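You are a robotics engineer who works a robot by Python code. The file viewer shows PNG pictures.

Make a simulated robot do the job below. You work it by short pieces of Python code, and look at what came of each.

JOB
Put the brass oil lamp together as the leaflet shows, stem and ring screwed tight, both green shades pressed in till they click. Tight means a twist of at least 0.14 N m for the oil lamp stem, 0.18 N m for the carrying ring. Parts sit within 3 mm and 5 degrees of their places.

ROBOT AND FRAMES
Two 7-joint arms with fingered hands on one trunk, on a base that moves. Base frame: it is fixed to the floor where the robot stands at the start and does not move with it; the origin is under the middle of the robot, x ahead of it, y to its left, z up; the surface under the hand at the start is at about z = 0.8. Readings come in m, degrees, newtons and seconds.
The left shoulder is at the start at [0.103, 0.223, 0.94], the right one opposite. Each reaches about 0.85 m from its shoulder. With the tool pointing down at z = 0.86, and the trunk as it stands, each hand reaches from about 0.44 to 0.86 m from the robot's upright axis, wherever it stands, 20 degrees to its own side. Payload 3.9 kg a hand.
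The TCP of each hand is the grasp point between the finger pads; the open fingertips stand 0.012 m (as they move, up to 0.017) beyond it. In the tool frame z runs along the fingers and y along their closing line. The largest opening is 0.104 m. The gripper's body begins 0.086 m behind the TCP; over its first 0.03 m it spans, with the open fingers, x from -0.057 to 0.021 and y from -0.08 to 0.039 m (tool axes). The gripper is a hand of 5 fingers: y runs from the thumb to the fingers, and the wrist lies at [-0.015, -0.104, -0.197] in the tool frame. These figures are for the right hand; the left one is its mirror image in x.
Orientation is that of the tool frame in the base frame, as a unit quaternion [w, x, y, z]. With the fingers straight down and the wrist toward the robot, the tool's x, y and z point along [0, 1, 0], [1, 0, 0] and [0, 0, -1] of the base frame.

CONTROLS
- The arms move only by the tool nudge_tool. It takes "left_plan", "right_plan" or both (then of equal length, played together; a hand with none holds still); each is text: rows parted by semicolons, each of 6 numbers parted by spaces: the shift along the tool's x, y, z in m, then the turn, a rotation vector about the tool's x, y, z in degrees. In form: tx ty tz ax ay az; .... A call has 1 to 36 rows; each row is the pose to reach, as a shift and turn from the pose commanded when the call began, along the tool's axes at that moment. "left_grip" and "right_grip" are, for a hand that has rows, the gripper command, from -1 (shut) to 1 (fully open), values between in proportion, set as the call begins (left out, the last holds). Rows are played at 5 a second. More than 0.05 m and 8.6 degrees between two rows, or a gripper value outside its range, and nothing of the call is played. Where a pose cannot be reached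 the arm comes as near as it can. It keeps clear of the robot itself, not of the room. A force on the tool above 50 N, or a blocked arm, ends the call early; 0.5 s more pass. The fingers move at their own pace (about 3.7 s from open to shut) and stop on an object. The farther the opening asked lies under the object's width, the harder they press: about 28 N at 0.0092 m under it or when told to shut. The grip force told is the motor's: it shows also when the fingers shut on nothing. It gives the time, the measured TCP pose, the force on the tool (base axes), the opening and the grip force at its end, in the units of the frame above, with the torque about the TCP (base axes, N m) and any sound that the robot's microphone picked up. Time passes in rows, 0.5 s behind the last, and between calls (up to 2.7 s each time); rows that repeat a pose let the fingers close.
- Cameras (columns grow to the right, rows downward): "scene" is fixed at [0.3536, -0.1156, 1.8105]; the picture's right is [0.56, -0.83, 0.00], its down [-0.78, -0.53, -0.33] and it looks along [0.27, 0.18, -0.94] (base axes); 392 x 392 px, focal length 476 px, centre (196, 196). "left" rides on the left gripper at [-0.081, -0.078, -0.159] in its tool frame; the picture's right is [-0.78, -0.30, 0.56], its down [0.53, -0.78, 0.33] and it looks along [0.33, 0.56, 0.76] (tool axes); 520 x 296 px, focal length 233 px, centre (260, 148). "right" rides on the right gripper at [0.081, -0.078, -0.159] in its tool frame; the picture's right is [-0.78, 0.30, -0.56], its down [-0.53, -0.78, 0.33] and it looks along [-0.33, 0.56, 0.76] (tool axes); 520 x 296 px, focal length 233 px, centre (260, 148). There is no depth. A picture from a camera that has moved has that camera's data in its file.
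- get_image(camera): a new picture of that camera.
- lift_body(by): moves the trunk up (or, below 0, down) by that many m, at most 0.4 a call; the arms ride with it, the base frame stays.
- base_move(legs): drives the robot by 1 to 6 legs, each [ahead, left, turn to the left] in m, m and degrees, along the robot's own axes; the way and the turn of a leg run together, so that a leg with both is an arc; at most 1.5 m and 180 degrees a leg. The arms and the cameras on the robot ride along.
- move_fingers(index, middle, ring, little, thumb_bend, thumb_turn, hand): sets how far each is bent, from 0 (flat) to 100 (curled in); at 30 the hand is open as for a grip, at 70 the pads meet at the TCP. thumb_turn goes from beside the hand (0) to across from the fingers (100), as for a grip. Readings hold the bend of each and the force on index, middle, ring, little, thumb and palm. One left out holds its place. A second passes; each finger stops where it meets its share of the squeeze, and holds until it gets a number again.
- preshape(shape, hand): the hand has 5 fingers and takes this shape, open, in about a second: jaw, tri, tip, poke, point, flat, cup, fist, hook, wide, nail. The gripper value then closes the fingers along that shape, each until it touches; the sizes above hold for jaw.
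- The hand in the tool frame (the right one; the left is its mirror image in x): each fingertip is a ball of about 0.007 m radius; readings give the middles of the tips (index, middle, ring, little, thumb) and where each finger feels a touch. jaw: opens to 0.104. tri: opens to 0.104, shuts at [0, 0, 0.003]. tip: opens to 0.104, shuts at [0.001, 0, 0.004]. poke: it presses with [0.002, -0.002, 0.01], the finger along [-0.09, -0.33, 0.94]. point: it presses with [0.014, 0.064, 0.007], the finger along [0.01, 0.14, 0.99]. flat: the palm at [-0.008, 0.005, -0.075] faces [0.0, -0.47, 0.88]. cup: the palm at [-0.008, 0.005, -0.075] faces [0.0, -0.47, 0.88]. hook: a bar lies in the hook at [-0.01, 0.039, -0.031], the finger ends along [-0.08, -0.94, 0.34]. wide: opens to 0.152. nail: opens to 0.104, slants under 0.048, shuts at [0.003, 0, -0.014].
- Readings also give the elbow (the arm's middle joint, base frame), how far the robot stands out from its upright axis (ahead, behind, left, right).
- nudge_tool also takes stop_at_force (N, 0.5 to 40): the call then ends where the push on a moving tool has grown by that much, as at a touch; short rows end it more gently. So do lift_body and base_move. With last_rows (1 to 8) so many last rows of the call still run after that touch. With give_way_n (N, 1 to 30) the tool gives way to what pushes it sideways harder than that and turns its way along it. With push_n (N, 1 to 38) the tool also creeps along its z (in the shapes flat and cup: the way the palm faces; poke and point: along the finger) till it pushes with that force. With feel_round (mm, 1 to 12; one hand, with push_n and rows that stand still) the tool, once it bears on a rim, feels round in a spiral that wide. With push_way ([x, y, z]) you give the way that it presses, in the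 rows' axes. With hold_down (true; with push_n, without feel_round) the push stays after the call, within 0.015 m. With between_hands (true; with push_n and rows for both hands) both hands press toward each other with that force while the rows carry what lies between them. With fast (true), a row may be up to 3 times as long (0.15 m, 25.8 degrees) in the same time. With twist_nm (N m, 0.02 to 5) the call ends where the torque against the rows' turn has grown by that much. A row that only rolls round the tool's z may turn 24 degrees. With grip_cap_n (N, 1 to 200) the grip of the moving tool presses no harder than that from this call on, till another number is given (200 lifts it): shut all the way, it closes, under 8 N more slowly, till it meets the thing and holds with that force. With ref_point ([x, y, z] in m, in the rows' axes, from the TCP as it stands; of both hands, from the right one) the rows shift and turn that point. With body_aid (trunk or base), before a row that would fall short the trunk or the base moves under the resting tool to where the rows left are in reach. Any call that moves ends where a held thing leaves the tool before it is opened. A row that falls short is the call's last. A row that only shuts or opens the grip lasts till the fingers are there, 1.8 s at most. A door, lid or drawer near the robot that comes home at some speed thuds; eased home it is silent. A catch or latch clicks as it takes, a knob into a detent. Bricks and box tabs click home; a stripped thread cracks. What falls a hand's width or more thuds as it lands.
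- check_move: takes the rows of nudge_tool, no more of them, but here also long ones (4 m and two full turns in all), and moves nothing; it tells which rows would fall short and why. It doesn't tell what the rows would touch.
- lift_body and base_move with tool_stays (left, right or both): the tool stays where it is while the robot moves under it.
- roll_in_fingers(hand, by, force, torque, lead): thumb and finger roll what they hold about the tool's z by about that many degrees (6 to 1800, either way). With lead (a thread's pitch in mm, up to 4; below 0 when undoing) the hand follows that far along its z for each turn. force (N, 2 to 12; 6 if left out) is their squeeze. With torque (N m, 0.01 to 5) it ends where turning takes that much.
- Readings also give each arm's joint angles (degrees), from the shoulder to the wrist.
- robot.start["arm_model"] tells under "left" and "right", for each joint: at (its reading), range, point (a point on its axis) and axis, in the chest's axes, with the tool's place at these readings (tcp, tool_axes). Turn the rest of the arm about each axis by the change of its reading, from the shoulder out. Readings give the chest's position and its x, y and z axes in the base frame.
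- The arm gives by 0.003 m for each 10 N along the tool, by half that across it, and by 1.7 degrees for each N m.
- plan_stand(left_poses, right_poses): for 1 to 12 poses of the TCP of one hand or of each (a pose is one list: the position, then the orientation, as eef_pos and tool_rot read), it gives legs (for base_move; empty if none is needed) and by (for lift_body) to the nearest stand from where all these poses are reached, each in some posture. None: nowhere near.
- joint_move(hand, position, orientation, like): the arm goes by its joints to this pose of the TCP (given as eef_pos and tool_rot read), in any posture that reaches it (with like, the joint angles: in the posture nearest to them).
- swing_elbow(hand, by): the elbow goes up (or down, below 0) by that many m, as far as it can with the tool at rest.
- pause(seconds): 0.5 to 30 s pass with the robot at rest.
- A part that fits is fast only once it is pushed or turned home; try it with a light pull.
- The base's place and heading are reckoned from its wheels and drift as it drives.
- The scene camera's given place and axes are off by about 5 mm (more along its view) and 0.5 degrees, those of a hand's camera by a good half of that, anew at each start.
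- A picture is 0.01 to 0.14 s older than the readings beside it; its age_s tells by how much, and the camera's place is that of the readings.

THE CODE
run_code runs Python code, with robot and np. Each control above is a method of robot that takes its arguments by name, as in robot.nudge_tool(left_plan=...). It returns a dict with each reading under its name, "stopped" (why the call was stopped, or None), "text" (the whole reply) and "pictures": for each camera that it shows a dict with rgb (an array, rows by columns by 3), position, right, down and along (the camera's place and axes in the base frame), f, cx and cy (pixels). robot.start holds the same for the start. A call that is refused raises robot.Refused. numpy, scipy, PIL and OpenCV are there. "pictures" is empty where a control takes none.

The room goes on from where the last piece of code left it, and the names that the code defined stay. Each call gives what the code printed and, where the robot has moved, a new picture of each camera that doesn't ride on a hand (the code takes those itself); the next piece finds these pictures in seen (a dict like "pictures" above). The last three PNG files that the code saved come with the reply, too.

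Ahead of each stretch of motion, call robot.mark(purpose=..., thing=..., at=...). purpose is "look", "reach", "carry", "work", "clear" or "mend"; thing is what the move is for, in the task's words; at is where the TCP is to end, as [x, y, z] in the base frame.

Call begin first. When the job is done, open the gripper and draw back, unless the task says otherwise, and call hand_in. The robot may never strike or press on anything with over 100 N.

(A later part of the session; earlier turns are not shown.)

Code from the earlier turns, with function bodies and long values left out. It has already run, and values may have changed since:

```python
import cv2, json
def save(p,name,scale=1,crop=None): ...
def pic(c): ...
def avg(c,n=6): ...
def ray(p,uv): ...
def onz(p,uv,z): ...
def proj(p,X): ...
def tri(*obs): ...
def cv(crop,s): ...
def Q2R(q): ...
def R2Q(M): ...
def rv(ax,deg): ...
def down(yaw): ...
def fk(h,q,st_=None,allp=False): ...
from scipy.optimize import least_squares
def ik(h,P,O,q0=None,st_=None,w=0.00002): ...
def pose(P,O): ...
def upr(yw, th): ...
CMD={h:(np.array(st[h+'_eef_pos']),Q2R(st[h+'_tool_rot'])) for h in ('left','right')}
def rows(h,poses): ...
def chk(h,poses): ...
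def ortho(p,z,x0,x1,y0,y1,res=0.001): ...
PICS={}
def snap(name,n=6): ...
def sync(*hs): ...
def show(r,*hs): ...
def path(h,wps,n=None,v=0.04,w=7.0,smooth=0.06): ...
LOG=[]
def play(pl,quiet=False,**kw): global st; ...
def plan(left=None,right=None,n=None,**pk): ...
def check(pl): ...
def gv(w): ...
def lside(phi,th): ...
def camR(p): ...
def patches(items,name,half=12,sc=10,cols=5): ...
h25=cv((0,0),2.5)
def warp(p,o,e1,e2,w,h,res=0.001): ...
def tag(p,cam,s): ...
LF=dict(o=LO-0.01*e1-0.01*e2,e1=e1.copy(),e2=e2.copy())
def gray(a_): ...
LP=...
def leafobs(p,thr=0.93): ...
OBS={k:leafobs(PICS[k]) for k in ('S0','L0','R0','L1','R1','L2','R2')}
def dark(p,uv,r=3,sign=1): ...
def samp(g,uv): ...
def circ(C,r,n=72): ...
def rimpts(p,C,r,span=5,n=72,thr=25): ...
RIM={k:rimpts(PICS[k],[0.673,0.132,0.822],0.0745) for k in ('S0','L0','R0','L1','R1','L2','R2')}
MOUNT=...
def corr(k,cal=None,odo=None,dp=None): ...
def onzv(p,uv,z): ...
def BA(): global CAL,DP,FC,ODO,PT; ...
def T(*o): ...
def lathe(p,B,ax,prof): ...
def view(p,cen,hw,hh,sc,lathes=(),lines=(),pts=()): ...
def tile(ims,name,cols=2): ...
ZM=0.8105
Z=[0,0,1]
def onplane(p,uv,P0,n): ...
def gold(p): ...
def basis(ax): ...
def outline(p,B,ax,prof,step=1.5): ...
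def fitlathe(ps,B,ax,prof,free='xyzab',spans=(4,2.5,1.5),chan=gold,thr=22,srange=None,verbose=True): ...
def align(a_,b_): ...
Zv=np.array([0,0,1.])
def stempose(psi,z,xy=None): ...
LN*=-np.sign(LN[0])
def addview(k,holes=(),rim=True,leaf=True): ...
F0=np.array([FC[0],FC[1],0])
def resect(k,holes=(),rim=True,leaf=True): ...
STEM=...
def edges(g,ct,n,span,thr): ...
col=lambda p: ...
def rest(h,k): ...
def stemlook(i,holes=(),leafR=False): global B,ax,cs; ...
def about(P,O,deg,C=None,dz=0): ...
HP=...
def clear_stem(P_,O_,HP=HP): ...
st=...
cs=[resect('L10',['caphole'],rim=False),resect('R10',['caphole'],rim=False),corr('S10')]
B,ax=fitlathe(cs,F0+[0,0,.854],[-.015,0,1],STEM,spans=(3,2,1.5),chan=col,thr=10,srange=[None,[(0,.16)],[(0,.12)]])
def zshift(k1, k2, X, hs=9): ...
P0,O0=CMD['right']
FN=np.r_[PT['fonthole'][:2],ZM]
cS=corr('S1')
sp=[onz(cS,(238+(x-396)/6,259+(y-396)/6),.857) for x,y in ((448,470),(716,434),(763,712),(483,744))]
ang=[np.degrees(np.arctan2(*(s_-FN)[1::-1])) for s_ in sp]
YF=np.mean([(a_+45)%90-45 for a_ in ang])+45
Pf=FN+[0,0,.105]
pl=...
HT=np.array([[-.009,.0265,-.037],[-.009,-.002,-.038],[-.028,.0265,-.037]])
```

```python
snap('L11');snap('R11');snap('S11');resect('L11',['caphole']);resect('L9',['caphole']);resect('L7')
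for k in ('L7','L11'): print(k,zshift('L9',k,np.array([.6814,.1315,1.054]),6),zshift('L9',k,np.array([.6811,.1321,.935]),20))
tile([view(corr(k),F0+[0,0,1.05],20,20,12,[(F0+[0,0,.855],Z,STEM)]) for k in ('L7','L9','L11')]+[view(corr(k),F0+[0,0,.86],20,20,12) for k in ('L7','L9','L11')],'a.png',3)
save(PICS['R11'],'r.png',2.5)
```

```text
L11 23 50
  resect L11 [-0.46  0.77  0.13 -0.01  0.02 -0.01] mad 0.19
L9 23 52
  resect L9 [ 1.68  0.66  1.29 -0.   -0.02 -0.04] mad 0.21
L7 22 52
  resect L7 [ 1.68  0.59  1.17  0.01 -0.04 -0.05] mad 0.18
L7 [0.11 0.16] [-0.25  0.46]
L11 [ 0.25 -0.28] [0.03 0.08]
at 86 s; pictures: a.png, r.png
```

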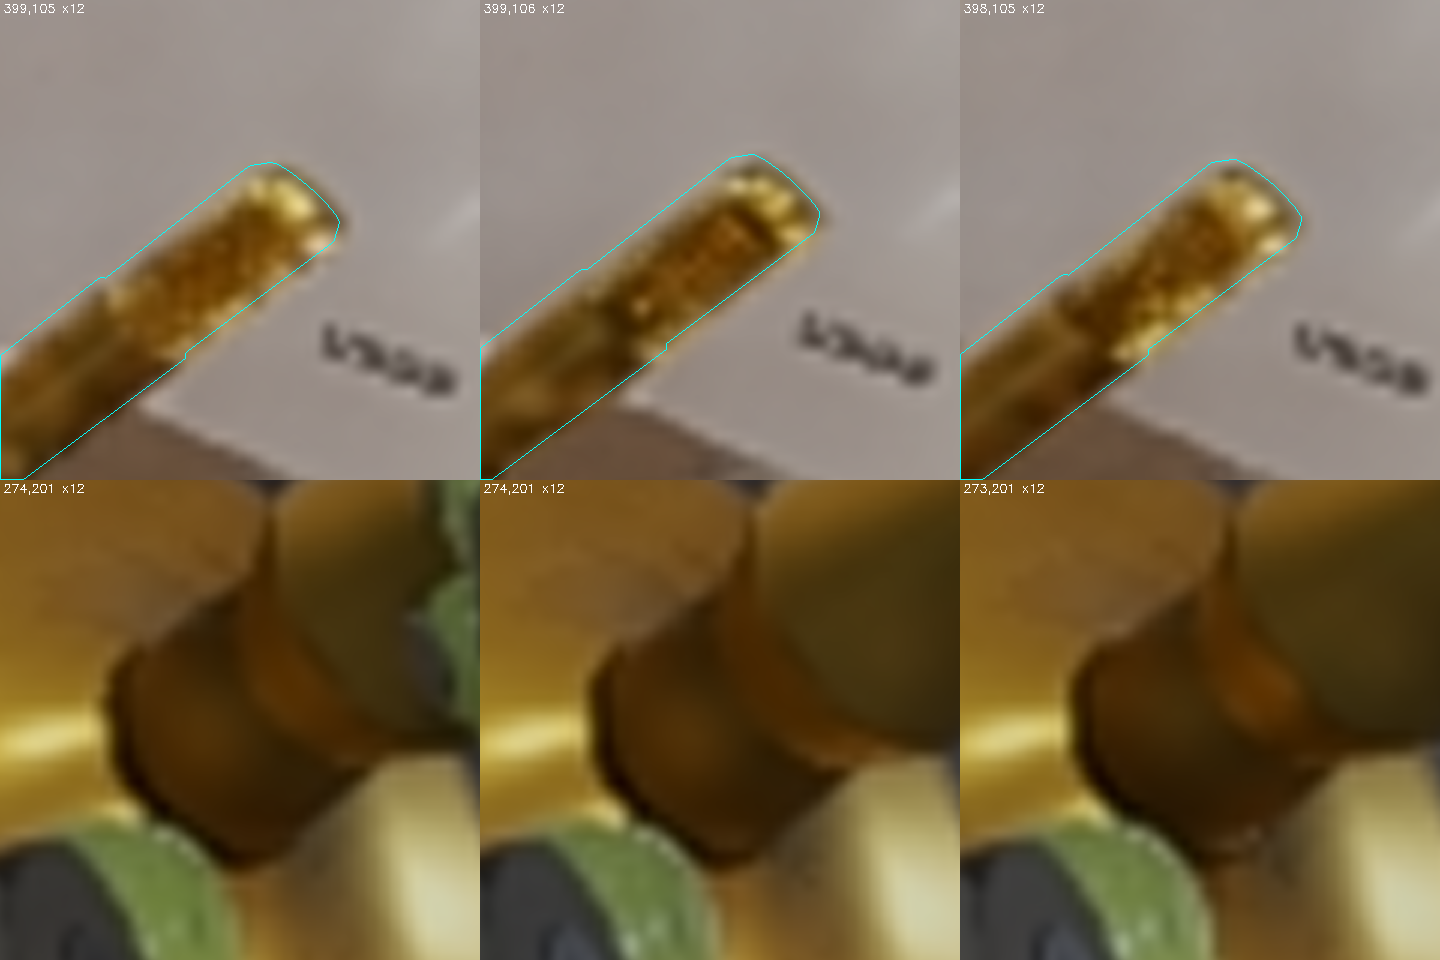

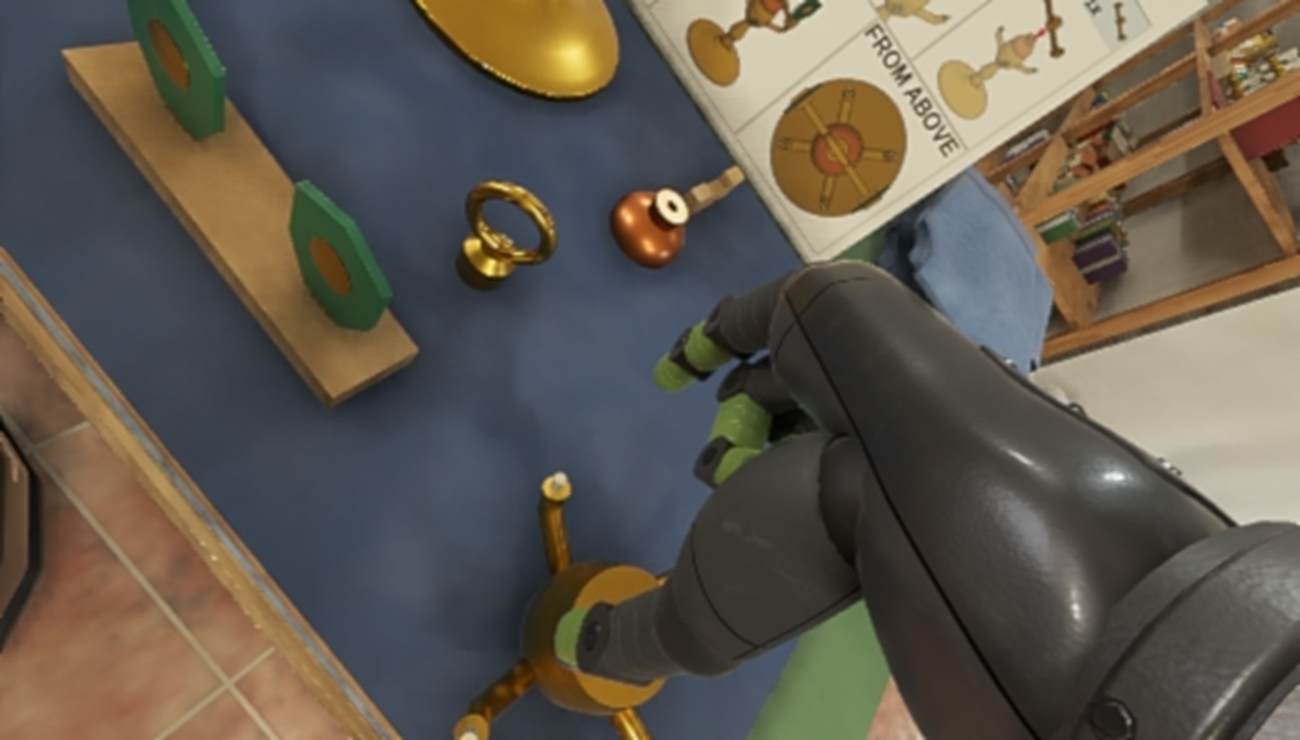

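```python
resect('R11',['caphole']);rest('left','L11');rest('right','R11')
NS=np.array([np.cos(np.radians(15.5)),np.sin(np.radians(15.5)),0]);BC=np.array([.4889,-.0148,.829])
print('shade apex',onplane(corr('R10'),(270+620/12,225+378/12),BC,NS),onplane(corr('R11'),h25(355,226),BC,NS))
def lgrip(phi,back=0,th=40):
    O_=lside(phi,th);return F0+[0,0,.889]-O_@[0,0,.002+back],O_
pl=plan(left=[lgrip(-35,.06,35),lgrip(-8,.02),lgrip(-3)],n=14)
HPL=HP*[-1,1,1];print([round(clear_stem(*p,HPL),3) for p in pl['left']])
robot.mark(purpose='reach',thing='oil lamp stem',at=lgrip(-3)[0].tolist())
if check(pl):
    play(pl,left_grip=gv(.052))
    snap('L12');c_=resect('L12',['caphole']);print(c_['tP'],lgrip(-3)[0],c_['tO'].T@(F0+[0,0,.889]-c_['tP']),st['left_elbow'])
    save(PICS['L12'],'l.png',2.5)
```

```text
R11 4 33
  resect R11 [ 0.14 -0.13 -0.09 -0.06  0.02  0.  ] mad 0.44
shade apex [0.4777 0.0257 0.8887] [ 0.5018 -0.0614  0.895 ]
[np.float64(0.086), np.float64(0.081), np.float64(0.072), np.float64(0.062), np.float64(0.052), np.float64(0.042), np.float64(0.034), np.float64(0.028), np.float64(0.025), np.float64(0.02), np.float64(0.015), np.float64(0.011), np.float64(0.01), np.float64(0.01)]
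14 rows: every row is in reach
t 89.1 stopped: None
  >> left joints allow a turn about the tool's z of: [300.0, -40.0]
  left pos [0.6794, 0.131, 0.8867] F [-0.6, 0.1, 0.0] T [0.01, 0.03, 0.02] w 0.0526 g 0.1 ff [0.1, 0.0, 0.0, 0.0, 0.1, 0.0] bend [49.0, 50.0, 95.0, 96.0, 50.0, 100.0] q [62.2, -11.5, -66.2, 65.9, -12.4, -102.1, 147.8]
    left joints allow a turn about the tool's z of [300.0, -40.0]
   off left [-0.0002 -0.0012 -0.0036] [ 0.07  0.05 -0.13]
Traceback (most recent call last):
  File "code39", line 12, in <module>
    snap('L12');c_=resect('L12',['caphole']);print(c_['tP'],lgrip(-3)[0],c_['tO'].T@(F0+[0,0,.889]-c_['tP']),st['left_elbow'])
                   ~~~~~~^^^^^^^^^^^^^^^^^^^
  File "code26", line 3, in resect
    addview(k,holes,rim,leaf);o=OBS[k];ns=list(o)
    ~~~~~~~^^^^^^^^^^^^^^^^^^
  File "code25", line 18, in addview
    for n_ in holes: o[n_]=dark(c_,proj(c_,PT[n_]),max(3,1.35*.0043*c_['f']/((PT[n_]-c_['position'])@c_['along'])))
                           ~~~~^^^^^^^^^^^^^^^^^^^^^^^^^^^^^^^^^^^^^^^^^^^^^^^^^^^^^^^^^^^^^^^^^^^^^^^^^^^^^^^^^^^^
  File "code16", line 30, in dark
    w=np.clip(np.percentile(v,70)-0.15*(np.percentile(v,70)-v.min())-v,0,None);uv=np.array([(w*(X[m]+.5)).sum(),(w*(Y[m]+.5)).sum()])/w.sum()
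              ~~~~~~~~~~~~~^^^^^^
IndexError: index -1 is out of bounds for axis 0 with size 0
at 89 s; pictures: scene
```

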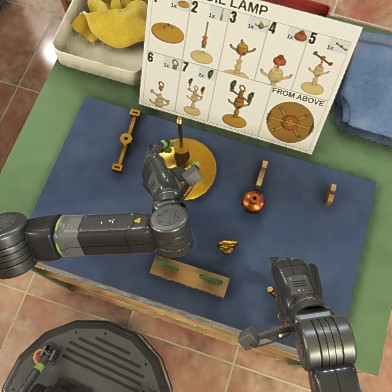

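```python
def addview(k,holes=(),rim=True,leaf=True):
    c_=corr(k);o={};H,W=c_['rgb'].shape[:2]
    if leaf:
        w,X=warp(corr('S0'),LF['o'],LF['e1'],LF['e2'],440,320);rg=gray(w);w2,_=warp(c_,LF['o'],LF['e1'],LF['e2'],440,320);w2[((X-c_['position'])@c_['along'])<0.02]=0;g=np.pad(gray(w2),12)
        for i in range(len(LP)):
            if 'lf%d'%i not in PT: continue
            Y=PT['lf%d'%i];x=int(round((Y-LF['o'])@LF['e1']*1e3));y=int(round(320-(Y-LF['o'])@LF['e2']*1e3));hs=30 if i in (0,3,12,22,26) else 17
            x0,x1,y0,y1=max(x-hs,13),min(x+hs,426),max(y-hs,13),min(y+hs,306)
            if (w2[y0:y1,x0:x1].sum(-1)<3).any(): continue
            m=cv2.matchTemplate(g[y0+2:y1+22,x0+2:x1+22],rg[y0:y1,x0:x1],cv2.TM_CCOEFF_NORMED);j,i2=np.unravel_index(m.argmax(),m.shape)
            if m.max()<.92 or not(0<j<20 and 0<i2<20): continue
            sub=lambda a_,b_,c_:0.5*(a_-c_)/(a_-2*b_+c_)
            Y0=onplane(corr('S0'),proj(corr('S0'),Y),LF['o'],LN)
            o['lf%d'%i]=proj(c_,Y0+0.001*(i2-10+sub(*m[j,i2-1:i2+2]))*LF['e1']-0.001*(j-10+sub(*m[j-1:j+2,i2]))*LF['e2'])
    for n_ in holes:
        uv=proj(c_,PT[n_]);d=(PT[n_]-c_['position'])@c_['along']
        if d>.05 and 8<uv[0]<W-8 and 8<uv[1]<H-8:
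            u2=dark(c_,uv,max(3,1.35*.0043*c_['f']/d))
            if np.linalg.norm(u2-uv)<3.5 and samp(c_['rgb'][...,0],u2[None])[0]<60: o[n_]=u2
    OBS[k]=o
    if rim: RIM[k]=rimpts(c_,FC[:3],FC[3],span=3)
    print(k,len(o),len(RIM.get(k,[])),end='')
c_=resect('L12');rest('left','L12');print(c_['tP'],c_['tO'].T@(F0+[0,0,.889]-c_['tP']))
Pg,Og=lgrip(-3)
robot.mark(purpose='work',thing='oil lamp stem',at=lgrip(-103)[0].tolist())
play({'left':[(Pg,Og)]*5},left_grip=-1,grip_cap_n=14)
if st['left_grasp_force']>10 and not st['stopped']:
    play({'left':[about(Pg,Og,-d) for d in np.r_[1.5,np.arange(4,101,4)]]},twist_nm=0.18,push_n=3,push_way=(Og.T@[0,0,-1.]).tolist())
    print('phi',np.degrees(np.arctan2(*Q2R(st['left_tool_rot'])[1::-1,2])))
snap('L13');save(PICS['L13'],'l.png',2.5)
```

```text
L12 9 33  resect L12 [ 0.36 -1.02  0.65 -0.14  0.02  0.05] mad 0.27
[0.6797 0.1308 0.8894] [-0.0005  0.0013  0.0012]
t 90.6 stopped: None
  >> left joints allow a turn about the tool's z of: [310.0, -40.0]
  left pos [0.6784, 0.1327, 0.8889] F [0.4, 1.2, 0.5] T [-0.03, -0.01, 0.01] w 0.0285 g 4.4 ff [0.0, 1.1, 0.0, 0.0, 0.2, 0.0] bend [60.0, 62.0, 95.0, 96.0, 57.0, 100.0] q [62.8, -10.6, -67.4, 66.6, -10.8, -102.2, 148.9]
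    left_mean force [-0.41, 0.23, 0.13]
    left_touch [None, [0.0068, 0.012, 0.0026], None, None, None]
    left joints allow a turn about the tool's z of [310.0, -40.0]
   off left [-0.0012  0.0005 -0.0014] [-0.29 -0.05  0.09]
at 91 s; pictures: scene, l.png
```

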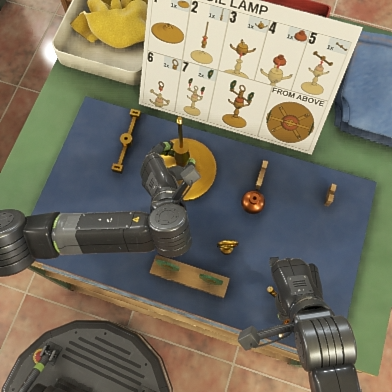

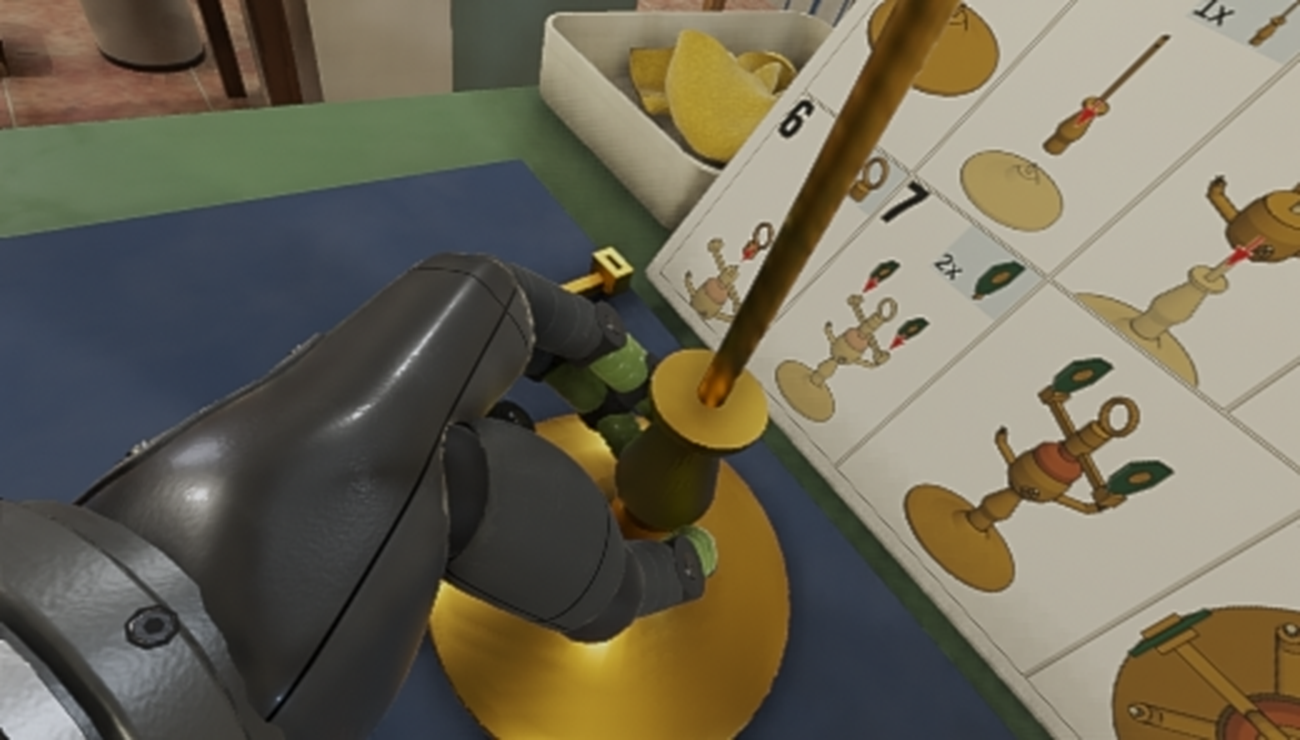

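```python
phiL=lambda:np.degrees(np.arctan2(*Q2R(st['left_tool_rot'])[1::-1,2]))
play({'left':[about(Pg,Og,-d) for d in np.r_[0,1.5,np.arange(4,101,4)]]},twist_nm=0.18,push_n=3,push_way=(Og.T@[0,0,-1.]).tolist())
print('phi',phiL())
snap('L14');save(PICS['L14'],'l.png',2.5)
```

```text
t 96.5 stopped: None
  >> left joints allow a turn about the tool's z of: [40.0, -80.0]
  left pos [0.6812, 0.1321, 0.8872] F [1.2, -3.8, 2.8] T [-0.01, -0.01, -0.02] w 0.0236 g 14.4 ff [8.8, 6.0, 0.0, 0.0, 11.5, 0.1] bend [61.0, 63.0, 100.0, 100.0, 59.0, 100.0] q [71.3, 14.9, -65.9, 55.7, 103.8, -44.1, 12.1]
    left_touch [[-0.0066, 0.0141, 0.003], [0.0068, 0.0115, 0.0035], None, None, [-0.0016, -0.0166, 0.0004]]
    left joints allow a turn about the tool's z of [40.0, -80.0]
   off left [-0.0002 -0.0015 -0.0031] [-0.32 -0.34  0.09]
phi -102.57174151385699
at 96 s; pictures: scene, l.png
```

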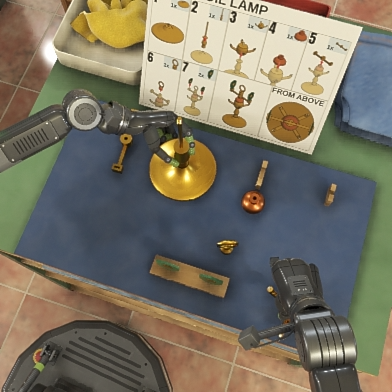

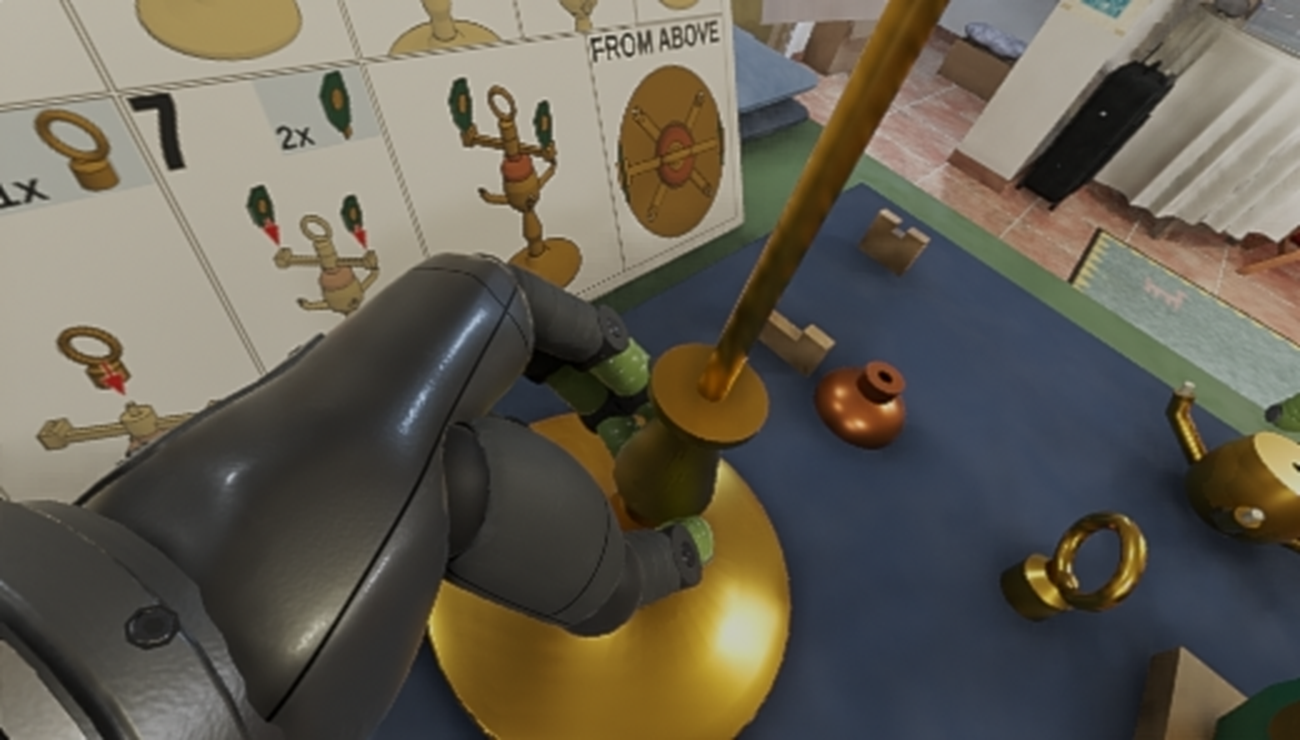

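```python
def stemz(k):
    c_=resect(k,['caphole']);B_,_=fitlathe([c_],F0+[0,0,.855],Z,STEM,free='z',spans=(3,2,1.5),chan=col,thr=10,srange=[[(.076,.0801)]],verbose=False);print(k,'stem z',B_[2].round(5),'tool z',c_['tP'][2].round(5));return B_[2]
for k in ('L7','L9','L11','L12','L13','L14'): stemz(k)
P0,O0=CMD['left']
play({'left':[(P0+[0,0,z],O0) for z in (.001,.002,.003,.0035,.0035,.0035)]},stop_at_force=10)
snap('L15');stemz('L15')
```

```text
L7 23 52  resect L7 [ 1.64  0.59  1.12  0.02 -0.06 -0.05] mad 0.18
L7 stem z 0.8573 tool z 0.95958
L9 23 52  resect L9 [ 1.7   0.66  1.27 -0.   -0.03 -0.05] mad 0.22
L9 stem z 0.85696 tool z 0.9598
L11 23 50  resect L11 [-0.47  0.79  0.12 -0.01  0.01 -0.02] mad 0.21
L11 stem z 0.85643 tool z 0.95974
L12 9 32  resect L12 [ 0.44 -1.09  0.58 -0.15  0.01  0.07] mad 0.25
L12 stem z 0.858 tool z 0.88929
L13 11 33  resect L13 [ 0.82 -0.27 -0.16 -0.1   0.03  0.01] mad 0.23
L13 stem z 0.85824 tool z 0.89044
L14 6 29  resect L14 [ 0.93  1.1   0.36  0.07  0.02 -0.01] mad 0.19
L14 stem z 0.85702 tool z 0.888
t 97.8 stopped: None
  >> left joints allow a turn about the tool's z of: [40.0, -80.0]
  left pos [0.6807, 0.1327, 0.8868] F [1.4, -5.3, 0.0] T [0.04, 0.0, 0.06] w 0.0233 g 14.0 ff [8.7, 6.9, 0.1, 0.0, 11.7, 0.0] bend [61.0, 63.0, 100.0, 100.0, 59.0, 100.0] q [71.4, 15.0, -66.0, 55.9, 103.6, -44.2, 12.6]
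    left_mean force [0.7, -4.78, 0.06]
    left_touch [[-0.0066, 0.0139, 0.0037], [0.0069, 0.0124, 0.0036], None, None, [-0.0012, -0.017, 0.0016]]
    left joints allow a turn about the tool's z of [40.0, -80.0]
   off left [-0.0005  0.0006 -0.0039] [ 0.16  0.13 -0.08]
L15 6 26  resect L15 [ 1.18  1.24  0.75  0.03 -0.07 -0.03] mad 0.24
L15 stem z 0.85734 tool z 0.88881
at 98 s; pictures: scene
```

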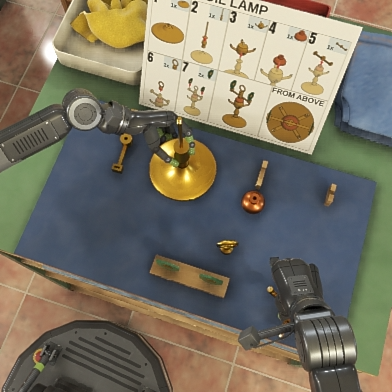

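```python
rest('left','L15');P0,O0=CMD['left']
play({'left':[(P0+[0,-.001,z],O0) for z in (.001,.002,.003,.004,.005,.005,.005)]},stop_at_force=7)
snap('L16');stemz('L16')
```

```text
t 99.5 stopped: None
  >> left joints allow a turn about the tool's z of: [40.0, -80.0]
  left pos [0.6802, 0.1332, 0.8882] F [2.3, -2.2, -3.6] T [0.02, 0.0, 0.03] w 0.0233 g 14.4 ff [7.9, 7.8, 0.0, 0.1, 11.5, 0.1] bend [61.0, 62.0, 100.0, 100.0, 59.0, 100.0] q [71.7, 15.2, -66.3, 56.5, 103.0, -44.2, 13.6]
    left_mean force [1.95, -2.58, -4.55]
    left_touch [[-0.0063, 0.0139, 0.0026], [0.0073, 0.0131, 0.0028], None, None, [0.0001, -0.0157, 0.0017]]
    left joints allow a turn about the tool's z of [40.0, -80.0]
   off left [-0.0009  0.0012 -0.0056] [0.24 0.24 0.02]
L16 7 30  resect L16 [ 1.31  0.91  0.83 -0.06  0.02  0.02] mad 0.20
L16 stem z 0.85653 tool z 0.88939
at 100 s; pictures: scene
```

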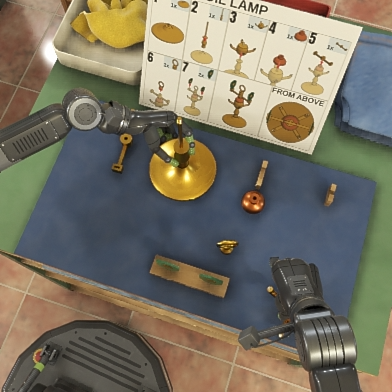

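```python
def stroke(tw=0.18):
    sync('left');P0,O0=CMD['left'];ph=phiL()
    n=max(3,int(np.ceil((0-ph)/6.4)));t=np.arange(1,n+1)/n;a_=.2;e=np.where(t<a_,t*t/(2*a_),np.where(t>1-a_,1-a_-(1-t)**2/(2*a_),t-a_/2))/(1-a_)
    play({'left':[lgrip(ph)]*3+[lgrip(ph+(0-ph)*x) for x in e]},left_grip=gv(.044),quiet=True)
    if st['stopped']: show(st,'left');return False
    sync('left');print('at',st['left_eef_pos'],lgrip(0)[0]);Pg,Og=lgrip(0)
    play({'left':[(Pg,Og)]*5},left_grip=-1,quiet=True)
    if st['stopped']: show(st,'left');return False
    play({'left':[about(Pg,Og,-d,dz=-.0004*d/100) for d in np.r_[2,np.arange(6,102,5),104]]},twist_nm=tw)
    print('phi',phiL());return not st['stopped']
for i in range(2):
    go_on=stroke();snap('L%d'%(17+i));stemz('L%d'%(17+i))
    if not go_on: break
```

```text
at [0.6797, 0.1335, 0.8956] [0.6796 0.1321 0.8903]
t 110.5 stopped: None
  >> left joints allow a turn about the tool's z of: [30.0, -80.0]
  left pos [0.6798, 0.1321, 0.8886] F [-0.6, -3.7, 0.7] T [-0.02, -0.09, 0.03] w 0.0242 g 14.1 ff [7.8, 5.6, 0.0, 0.0, 13.5, 0.0] bend [63.0, 63.0, 100.0, 100.0, 58.0, 100.0] q [77.6, 16.1, -79.2, 54.7, 119.2, -39.2, 6.8]
    left_touch [[-0.0071, 0.0115, 0.0036], [0.0068, 0.0118, 0.0032], None, None, [-0.001, -0.0184, -0.0005]]
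    left joints allow a turn about the tool's z of [30.0, -80.0]
   off left [-0.0017 -0.0015 -0.0013] [-0.32 -0.63 -0.12]
phi -103.53840493660911
L17 6 31  resect L17 [ 0.13  0.03  0.8   0.03  0.04 -0.02] mad 0.16
L17 stem z 0.85659 tool z 0.89002
at [0.6823, 0.1343, 0.8909] [0.6796 0.1321 0.8903]
t 121.5 stopped: None
  >> left joints allow a turn about the tool's z of: [30.0, -80.0]
  left pos [0.6805, 0.1304, 0.8906] F [-1.5, -0.4, 1.3] T [-0.01, -0.02, 0.05] w 0.0248 g 13.9 ff [5.1, 5.3, 0.0, 0.0, 12.9, 0.1] bend [62.0, 62.0, 100.0, 100.0, 59.0, 100.0] q [78.6, 16.1, -80.6, 54.9, 119.7, -39.3, 8.1]
    left_touch [[-0.0058, 0.013, 0.0035], [0.0081, 0.0142, 0.0027], None, None, [0.0004, -0.0167, 0.0036]]
    left joints allow a turn about the tool's z of [30.0, -80.0]
   off left [-0.001  -0.0032  0.0007] [ 0.03  0.16 -0.06]
phi -104.20016854232324
L18 5 29  resect L18 [-0.55 -0.24  1.51 -0.04  0.01 -0.01] mad 0.17
L18 stem z 0.85616 tool z 0.89191
at 121 s; pictures: scene
```

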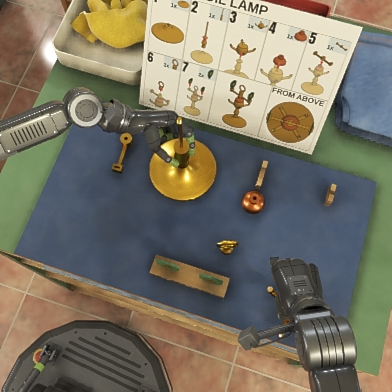

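```python
for i in range(2):
    go_on=stroke();snap('L%d'%(19+i));stemz('L%d'%(19+i))
    if not go_on: break
```

```text
at [0.6806, 0.1337, 0.8907] [0.6796 0.1321 0.8903]
t 132.9 stopped: None
  >> left joints allow a turn about the tool's z of: [40.0, -80.0]
  left pos [0.6786, 0.1311, 0.8894] F [-1.0, -2.6, 0.0] T [0.0, -0.05, 0.03] w 0.0251 g 14.0 ff [6.4, 6.8, 0.0, 0.1, 12.3, 0.0] bend [62.0, 62.0, 100.0, 100.0, 60.0, 100.0] q [78.5, 16.5, -81.2, 55.2, 120.2, -38.6, 7.5]
    left_touch [[-0.0059, 0.0143, 0.0036], [0.008, 0.0136, 0.0034], None, None, [-0.0015, -0.016, 0.0014]]
    left joints allow a turn about the tool's z of [40.0, -80.0]
   off left [-0.0029 -0.0025 -0.0005] [ 0.27 -0.24  0.11]
phi -103.74723222938286
L19 5 31  resect L19 [-0.07  0.02  0.18 -0.03  0.06  0.02] mad 0.12
L19 stem z 0.85542 tool z 0.89028
at [0.6822, 0.1343, 0.8913] [0.6796 0.1321 0.8903]
t 144.6 stopped: None
  >> left joints allow a turn about the tool's z of: [30.0, -80.0]
  left pos [0.6791, 0.1321, 0.8909] F [-1.9, -4.7, 2.3] T [-0.03, 0.03, 0.01] w 0.025 g 13.9 ff [6.3, 6.9, 0.1, 0.0, 12.2, 0.0] bend [62.0, 61.0, 100.0, 100.0, 59.0, 100.0] q [78.2, 16.2, -80.2, 54.7, 119.9, -39.4, 7.2]
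    left_touch [[-0.0062, 0.0142, 0.0032], [0.0068, 0.0154, 0.0043], None, None, [0.0012, -0.0173, 0.001]]
    left joints allow a turn about the tool's z of [30.0, -80.0]
   off left [-0.0024 -0.0015  0.001 ] [-0.06  0.03 -0.17]
phi -104.18193292205166
L20 6 32  resect L20 [ 0.55  0.68  0.85 -0.05 -0.    0.05] mad 0.19
L20 stem z 0.85541 tool z 0.89112
at 145 s; pictures: scene
```

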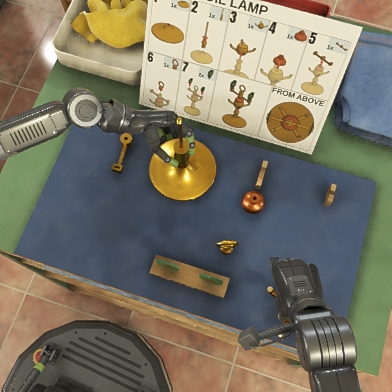

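```python
snap('S20',10)
def boost(p,g=.6): q=dict(p);q['rgb']=255*(np.clip(p['rgb'],0,255)/255)**g;return q
tile([view(boost(corr(k)),F0+[0,0,.875],32,32,8) for k in ('L14','L18','L20')]+[view(corr(k),F0+[0,0,.83],36,36,7,lines=[circ(FC[:3],FC[3])]) for k in ('S0','S20')],'a.png',3)
```

```text
at 145 s; pictures: a.png
```

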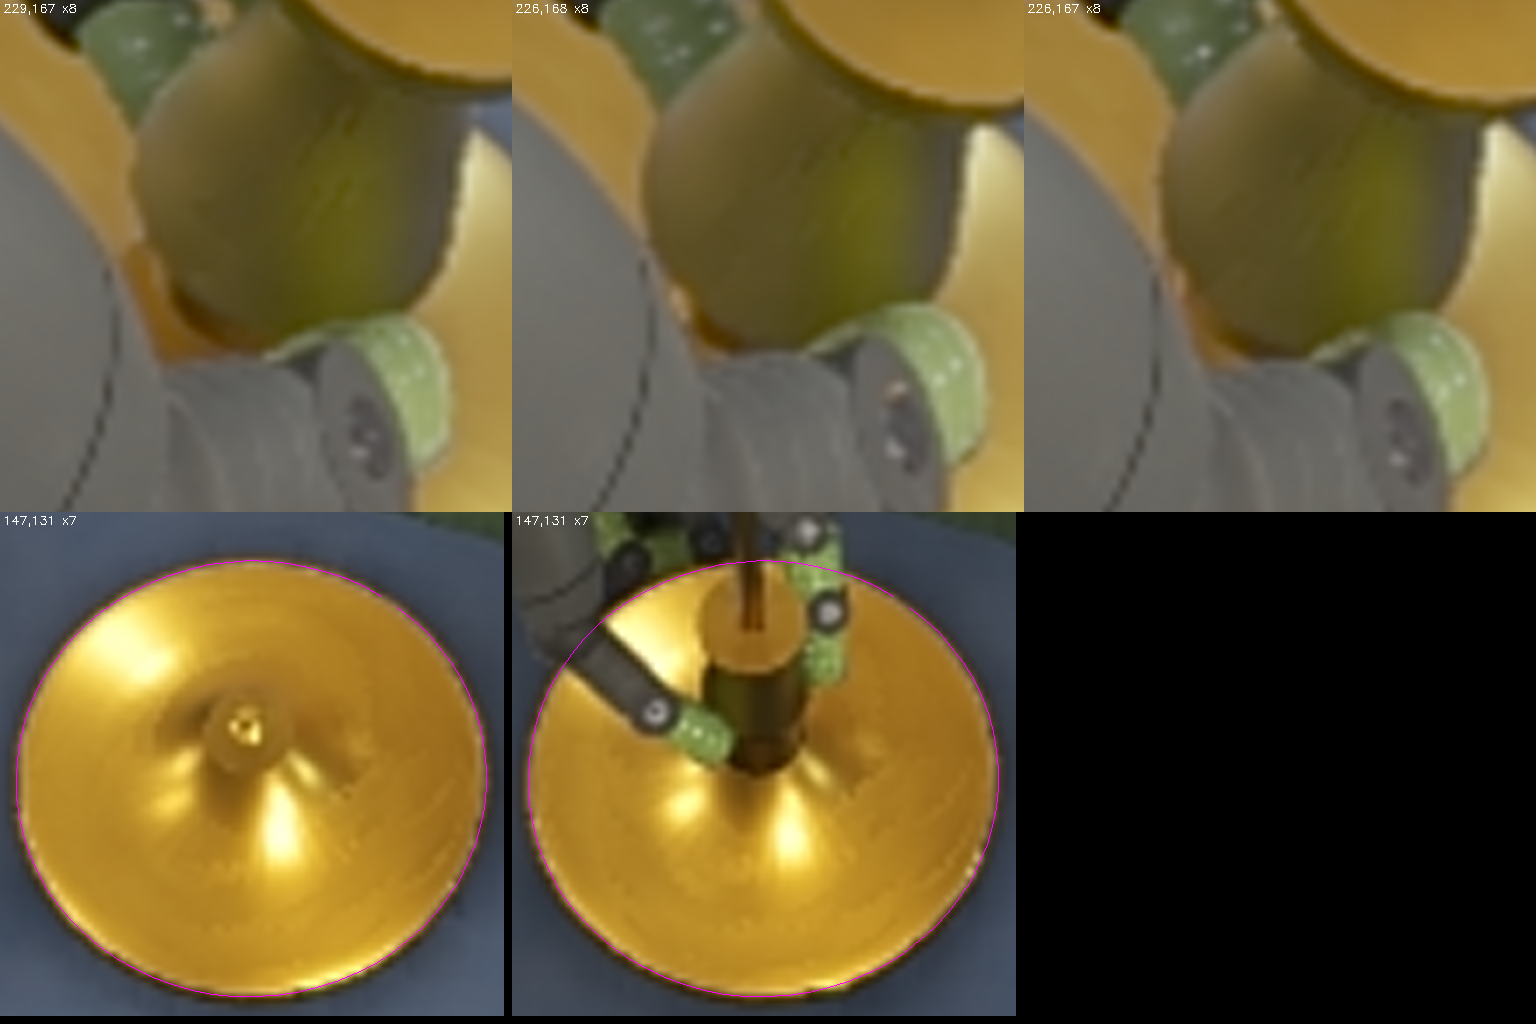

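```python
for i in range(2):
    go_on=stroke();snap('L%d'%(21+i));stemz('L%d'%(21+i))
    if not go_on: break
```

```text
at [0.6814, 0.1343, 0.8893] [0.6796 0.1321 0.8903]
t 155.9 stopped: None
  >> left joints allow a turn about the tool's z of: [30.0, -80.0]
  left pos [0.6801, 0.1308, 0.8882] F [-5.4, -2.4, -0.9] T [-0.03, -0.06, 0.04] w 0.0243 g 14.2 ff [5.2, 4.7, 0.1, 0.0, 13.9, 0.1] bend [62.0, 62.0, 100.0, 100.0, 59.0, 100.0] q [77.8, 15.9, -79.4, 54.2, 118.9, -39.8, 7.2]
    left_touch [[-0.0075, 0.0132, 0.0025], [0.0076, 0.0137, 0.0026], None, None, [-0.0009, -0.0175, 0.0025]]
    left joints allow a turn about the tool's z of [30.0, -80.0]
   off left [-0.0014 -0.0028 -0.0017] [ 0.17 -0.44 -0.14]
phi -103.81743213885846
L21 6 30  resect L21 [0.6  0.34 1.39 0.01 0.03 0.04] mad 0.21
L21 stem z 0.85525 tool z 0.88986
at [0.6802, 0.1347, 0.8914] [0.6796 0.1321 0.8903]
t 167.5 stopped: None
  >> left joints allow a turn about the tool's z of: [30.0, -20.0]
  left pos [0.6799, 0.1307, 0.89] F [-5.2, -3.7, -0.1] T [0.01, 0.07, 0.03] w 0.0237 g 13.9 ff [5.2, 6.5, 0.1, 0.0, 14.8, 0.0] bend [63.0, 62.0, 100.0, 100.0, 59.0, 100.0] q [104.4, 4.1, -147.9, 53.9, 44.2, 35.3, 135.6]
    left_touch [[-0.0066, 0.0122, 0.0027], [0.0075, 0.0136, 0.0031], None, None, [0.0014, -0.0167, 0.0033]]
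    left joints allow a turn about the tool's z of [30.0, -20.0]
   off left [-0.0016 -0.0029  0.0001] [-0.43  0.26 -0.17]
phi -104.29567319139613
L22 6 26  resect L22 [ 1.71  0.1   1.65 -0.01 -0.01  0.05] mad 0.18
L22 stem z 0.85452 tool z 0.89125
at 167 s; pictures: scene
```

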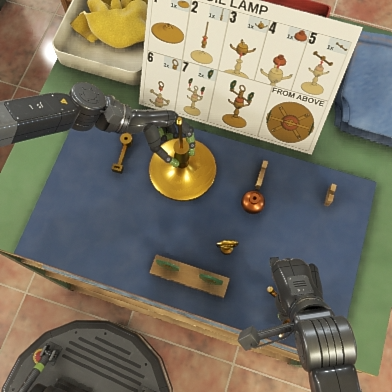

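```python
for i in range(2):
    go_on=stroke();snap('L%d'%(23+i));stemz('L%d'%(23+i))
    if not go_on or st['left_torque'][2]>.1: break
```

```text
at [0.6811, 0.1349, 0.889] [0.6796 0.1321 0.8903]
t 178.1 stopped: None
  >> left joints allow a turn about the tool's z of: [30.0, -20.0]
  left pos [0.6799, 0.1302, 0.8906] F [-2.0, -4.4, -0.5] T [0.04, 0.04, 0.06] w 0.0236 g 14.1 ff [5.3, 7.2, 0.0, 0.0, 13.4, 0.1] bend [63.0, 61.0, 100.0, 100.0, 59.0, 100.0] q [105.1, 4.1, -148.0, 54.4, 43.6, 35.2, 136.1]
    left_touch [[-0.0075, 0.0121, 0.0025], [0.0077, 0.015, 0.0044], None, None, [0.0015, -0.0168, 0.0037]]
    left joints allow a turn about the tool's z of [30.0, -20.0]
   off left [-0.0016 -0.0034  0.0007] [ 0.11  0.24 -0.46]
phi -104.67523467683475
L23 5 31  resect L23 [ 1.23  0.97  1.21 -0.01 -0.04  0.01] mad 0.18
L23 stem z 0.85457 tool z 0.89202
at [0.6821, 0.1355, 0.8907] [0.6796 0.1321 0.8903]
t 188.8 stopped: None
  >> left joints allow a turn about the tool's z of: [30.0, -20.0]
  left pos [0.6803, 0.1336, 0.8892] F [-1.9, -0.4, 0.6] T [0.0, 0.09, 0.05] w 0.0245 g 14.2 ff [5.3, 6.7, 0.0, 0.1, 13.1, 0.0] bend [62.0, 61.0, 100.0, 100.0, 59.0, 100.0] q [104.7, 4.3, -148.0, 54.3, 44.2, 35.1, 135.3]
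    left_touch [[-0.0072, 0.0132, 0.0025], [0.0081, 0.0139, 0.0036], None, None, [0.0002, -0.0168, 0.004]]
    left joints allow a turn about the tool's z of [30.0, -20.0]
   off left [-0.0012  0.     -0.0007] [-0.09  0.07 -0.1 ]
phi -104.14304971237686
L24 6 31  resect L24 [0.53 0.95 1.21 0.   0.02 0.06] mad 0.24
L24 stem z 0.85416 tool z 0.89131
at 189 s; pictures: scene
```

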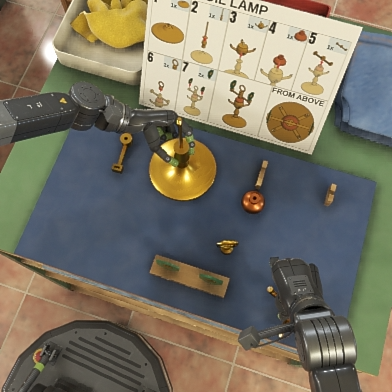

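```python
ims=[]
for k in ('R5','R2','L2'):
    ims.append(view(corr(k),F0+[0,0,.856],21,21,12,lines=[circ(F0+[0,0,.8525],.014)]))
for k in ('R7','R8'):
    ims.append(view(boost(corr(k)),F0+[0,0,.862],28,28,9,lines=[circ(F0+[0,0,.8525],.014)]))
ims.append(view(boost(corr('R8')),F0+[0,0,.862],28,28,9,lines=[circ(F0+[0,0,z],.012) for z in (.8565,.8765)]))
tile(ims,'a.png',3)
```

```text
at 189 s; pictures: a.png
```

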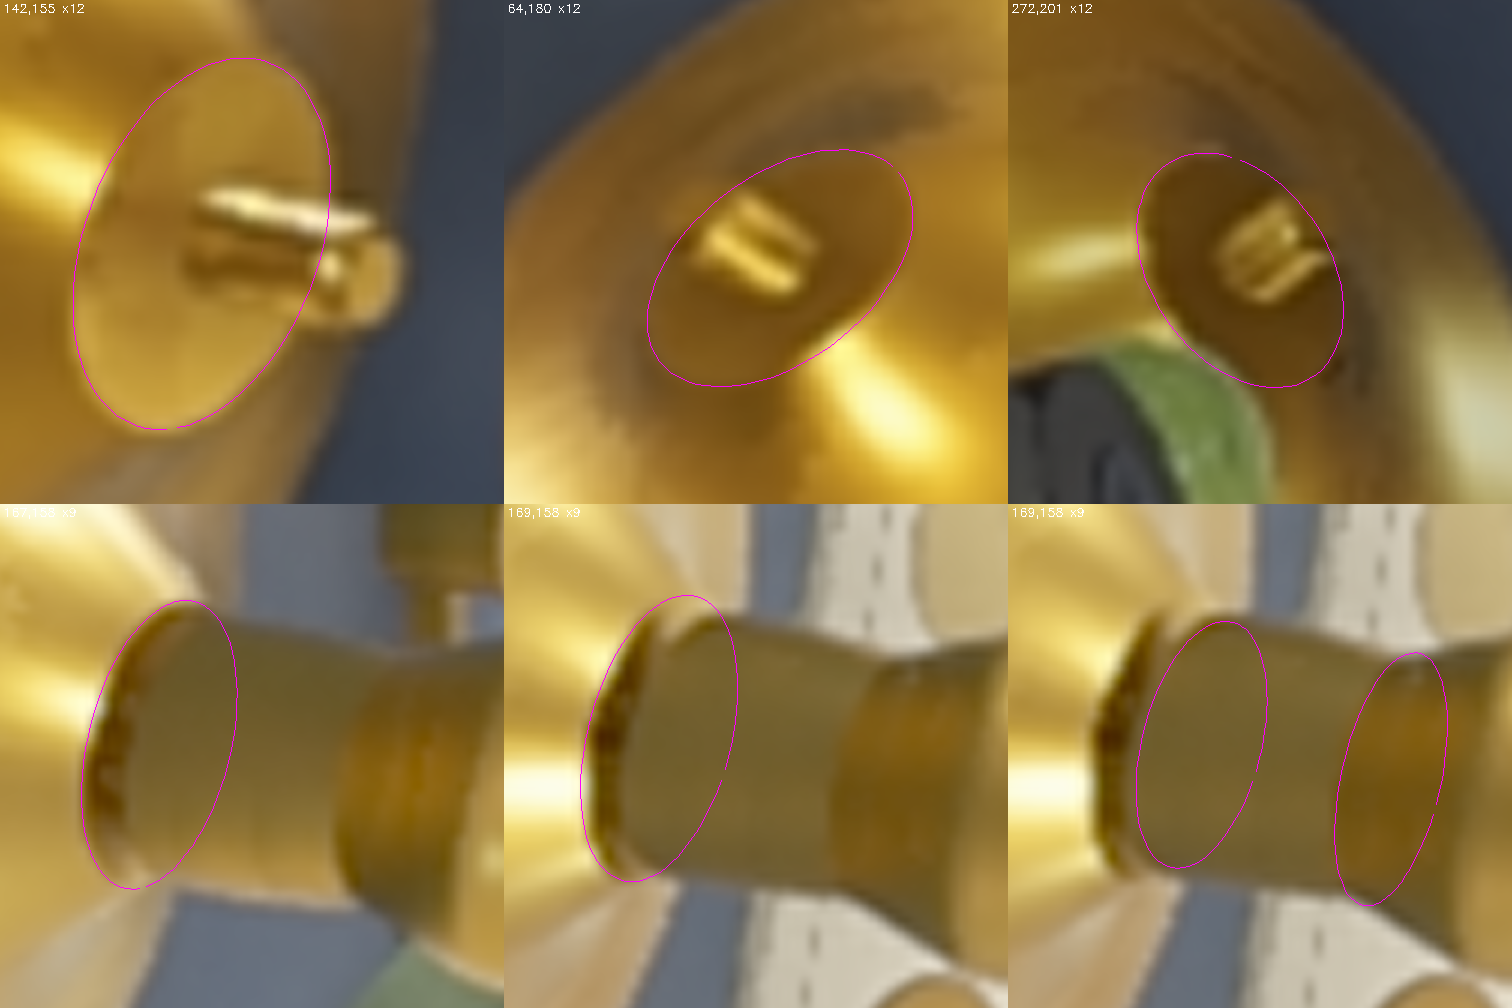

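```python
print([l for t in LOG for l in t.split('\n') if 'sound' in l or 'crack' in l or 'heard' in l])
for i in range(2):
    go_on=stroke();snap('L%d'%(25+i));stemz('L%d'%(25+i))
    if not go_on or st['left_torque'][2]>.1: break
```

```text
[]
at [0.6793, 0.1309, 0.8896] [0.6796 0.1321 0.8903]
t 199.0 stopped: stopped in row 11 (left hand): the torque grew by the amount asked; the commanded pose is now the measured one
  >> left joints allow a turn about the tool's z of: [80.0, -130.0]
  >> stopped in row 11 (left hand): the torque grew by the amount asked; the commanded pose is now the measured one
  left pos [0.6811, 0.1318, 0.8911] F [0.1, -1.2, 0.4] T [-0.02, 0.05, 0.15] w 0.0243 g 14.2 ff [4.5, 7.8, 0.0, 0.1, 13.2, 0.1] bend [64.0, 62.0, 100.0, 100.0, 59.0, 100.0] q [78.8, 16.8, -89.9, 89.1, 17.8, -61.8, 141.2]
    left_touch [[-0.0074, 0.0118, 0.002], [0.0073, 0.0137, 0.0032], None, None, [-0.0002, -0.0179, 0.0026]]
    left joints allow a turn about the tool's z of [80.0, -130.0]
   off left [-0.0004 -0.0018  0.0012] [-0.16  0.39 56.57]
phi -47.76341456011858
L25 13 31  resect L25 [ 0.7   0.42  0.44 -0.08 -0.05  0.05] mad 0.23
L25 stem z 0.85408 tool z 0.89166
at 199 s; pictures: scene
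```

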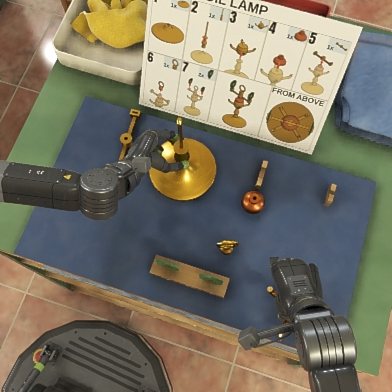

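```python
P0,O0=CMD['left']
play({'left':[about(P0,O0,-d) for d in (1,2,3,3)]},twist_nm=0.09);print(phiL())
```

```text
t 200.3 stopped: None
  >> left joints allow a turn about the tool's z of: [360.0, -110.0]
  left pos [0.6815, 0.1309, 0.8899] F [0.6, -1.6, 1.1] T [-0.03, 0.07, 0.11] w 0.0243 g 13.7 ff [4.1, 7.2, 0.0, 0.1, 13.7, 0.0] bend [64.0, 62.0, 100.0, 100.0, 59.0, 100.0] q [78.8, 18.0, -89.9, 89.0, 18.2, -58.0, 139.3]
    left_touch [[-0.0069, 0.0109, 0.0019], [0.0087, 0.0145, 0.0019], None, None, [0.0013, -0.017, 0.0033]]
    left joints allow a turn about the tool's z of [360.0, -110.0]
   off left [ 0.0004 -0.0009 -0.0012] [-0.11 -0.43  0.13]
-50.421590367734034
at 200 s; pictures: scene
```

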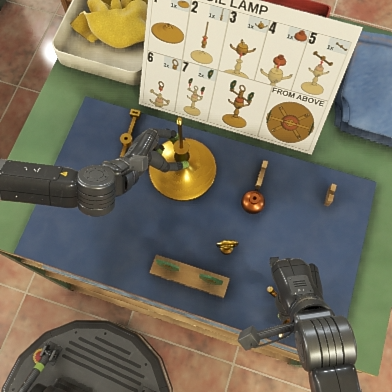

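```python
sync('left');P0,O0=CMD['left']
play({'left':[about(P0,O0,-d) for d in np.arange(2,31,2)]},twist_nm=0.13,grip_cap_n=20);print(phiL(),st['left_fingertips'])
```

```text
t 203.7 stopped: stopped in row 7 (left hand): the torque grew by the amount asked; the commanded pose is now the measured one
  >> left joints allow a turn about the tool's z of: [130.0, -120.0]
  >> stopped in row 7 (left hand): the torque grew by the amount asked; the commanded pose is now the measured one
  left pos [0.6822, 0.1293, 0.8896] F [2.3, -4.2, 1.1] T [-0.04, 0.09, 0.2] w 0.0228 g 19.5 ff [5.8, 12.4, 0.1, 0.0, 19.9, 0.0] bend [65.0, 61.0, 100.0, 100.0, 60.0, 100.0] q [81.8, 21.4, -92.5, 86.8, 27.0, -42.3, 128.7]
    left_touch [[-0.0062, 0.0107, 0.0026], [0.007, 0.0144, 0.002], None, None, [0.0023, -0.0162, 0.0019]]
    left joints allow a turn about the tool's z of [130.0, -120.0]
   off left [ 0.0013 -0.0016 -0.0003] [-0.09  0.78 17.63]
-63.43221684473682 [[-0.0076, 0.0146, 0.003], [0.0079, 0.0194, 0.003], [0.0249, -0.0049, -0.0639], [0.0366, -0.0056, -0.0701], [0.0002, -0.0206, 0.0025]]
at 204 s; pictures: scene
```

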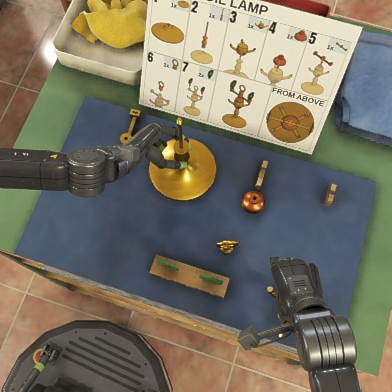

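```python
sync('left');P0,O0=CMD['left']
OLw=lside(-70,22);PLw=F0+[0,0,.905]-0.12*OLw[:,2]
robot.mark(purpose='clear',thing='oil lamp stem',at=PLw.tolist())
pl=plan(left=[(PLw,OLw)],n=6);pl['left']=[(P0,O0)]*4+pl['left']
play(pl,left_grip=gv(.065),grip_cap_n=200)
robot.mark(purpose='reach',thing='oil font with the spouts',at=(FN+[0,0,.04]).tolist())
st=robot.preshape(shape='tri',hand='right')
snap('L27');snap('R27');snap('S27');cs=[resect('L27',['caphole']),resect('R27',['caphole']),corr('S27')]
B,ax=fitlathe([cs[0],cs[2]],F0+[0,0,.852],Z,STEM,spans=(3,2,1.5),chan=col,thr=10,srange=[[(.07,.2)],[(.1,.2)]])
FONT=[(0,.014),(.008,.022),(.02,.0285),(.03,.0295),(.04,.0285),(.0519,.026)]
tile([view(cs[0],B+.12*ax,110,75,3.5,[(B,ax,STEM)]),view(cs[1],FN+[0,0,.04],77,52,5,[(FN,Z,FONT)]),view(corr('L24'),FN+[0,0,.03],55,37,7,[(FN,Z,FONT)]),view(cs[0],FN+[0,0,.03],55,37,7,[(FN,Z,FONT)])],'a.png')
```

```text
t 208.8 stopped: None
  >> left joints allow a turn about the tool's z of: [120.0, -150.0]
  left pos [0.645, 0.2364, 0.95] F [0.3, 0.0, 0.1] T [-0.04, 0.01, -0.04] w 0.0663 g 0.0 ff [0.0, 0.0, 0.0, 0.0, 0.1, 0.0] bend [45.0, 45.0, 95.0, 96.0, 44.0, 99.0] q [78.9, 44.5, -88.1, 96.2, 29.1, -14.2, 127.2]
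    left joints allow a turn about the tool's z of [120.0, -150.0]
   off left [ 0.002  -0.0002  0.    ] [-0.   -0.35 -0.42]
L27 23 40  resect L27 [ 1.45  0.99  1.24 -0.01 -0.1  -0.06] mad 0.22
R27 4 34  resect R27 [ 0.37 -0.23 -0.29 -0.1  -0.01  0.01] mad 0.46
fit [0.6826 0.131  0.8524] [-0.0145  0.0138  0.9998] n [134, 31] mad 0.20
at 212 s; pictures: scene, a.png
```

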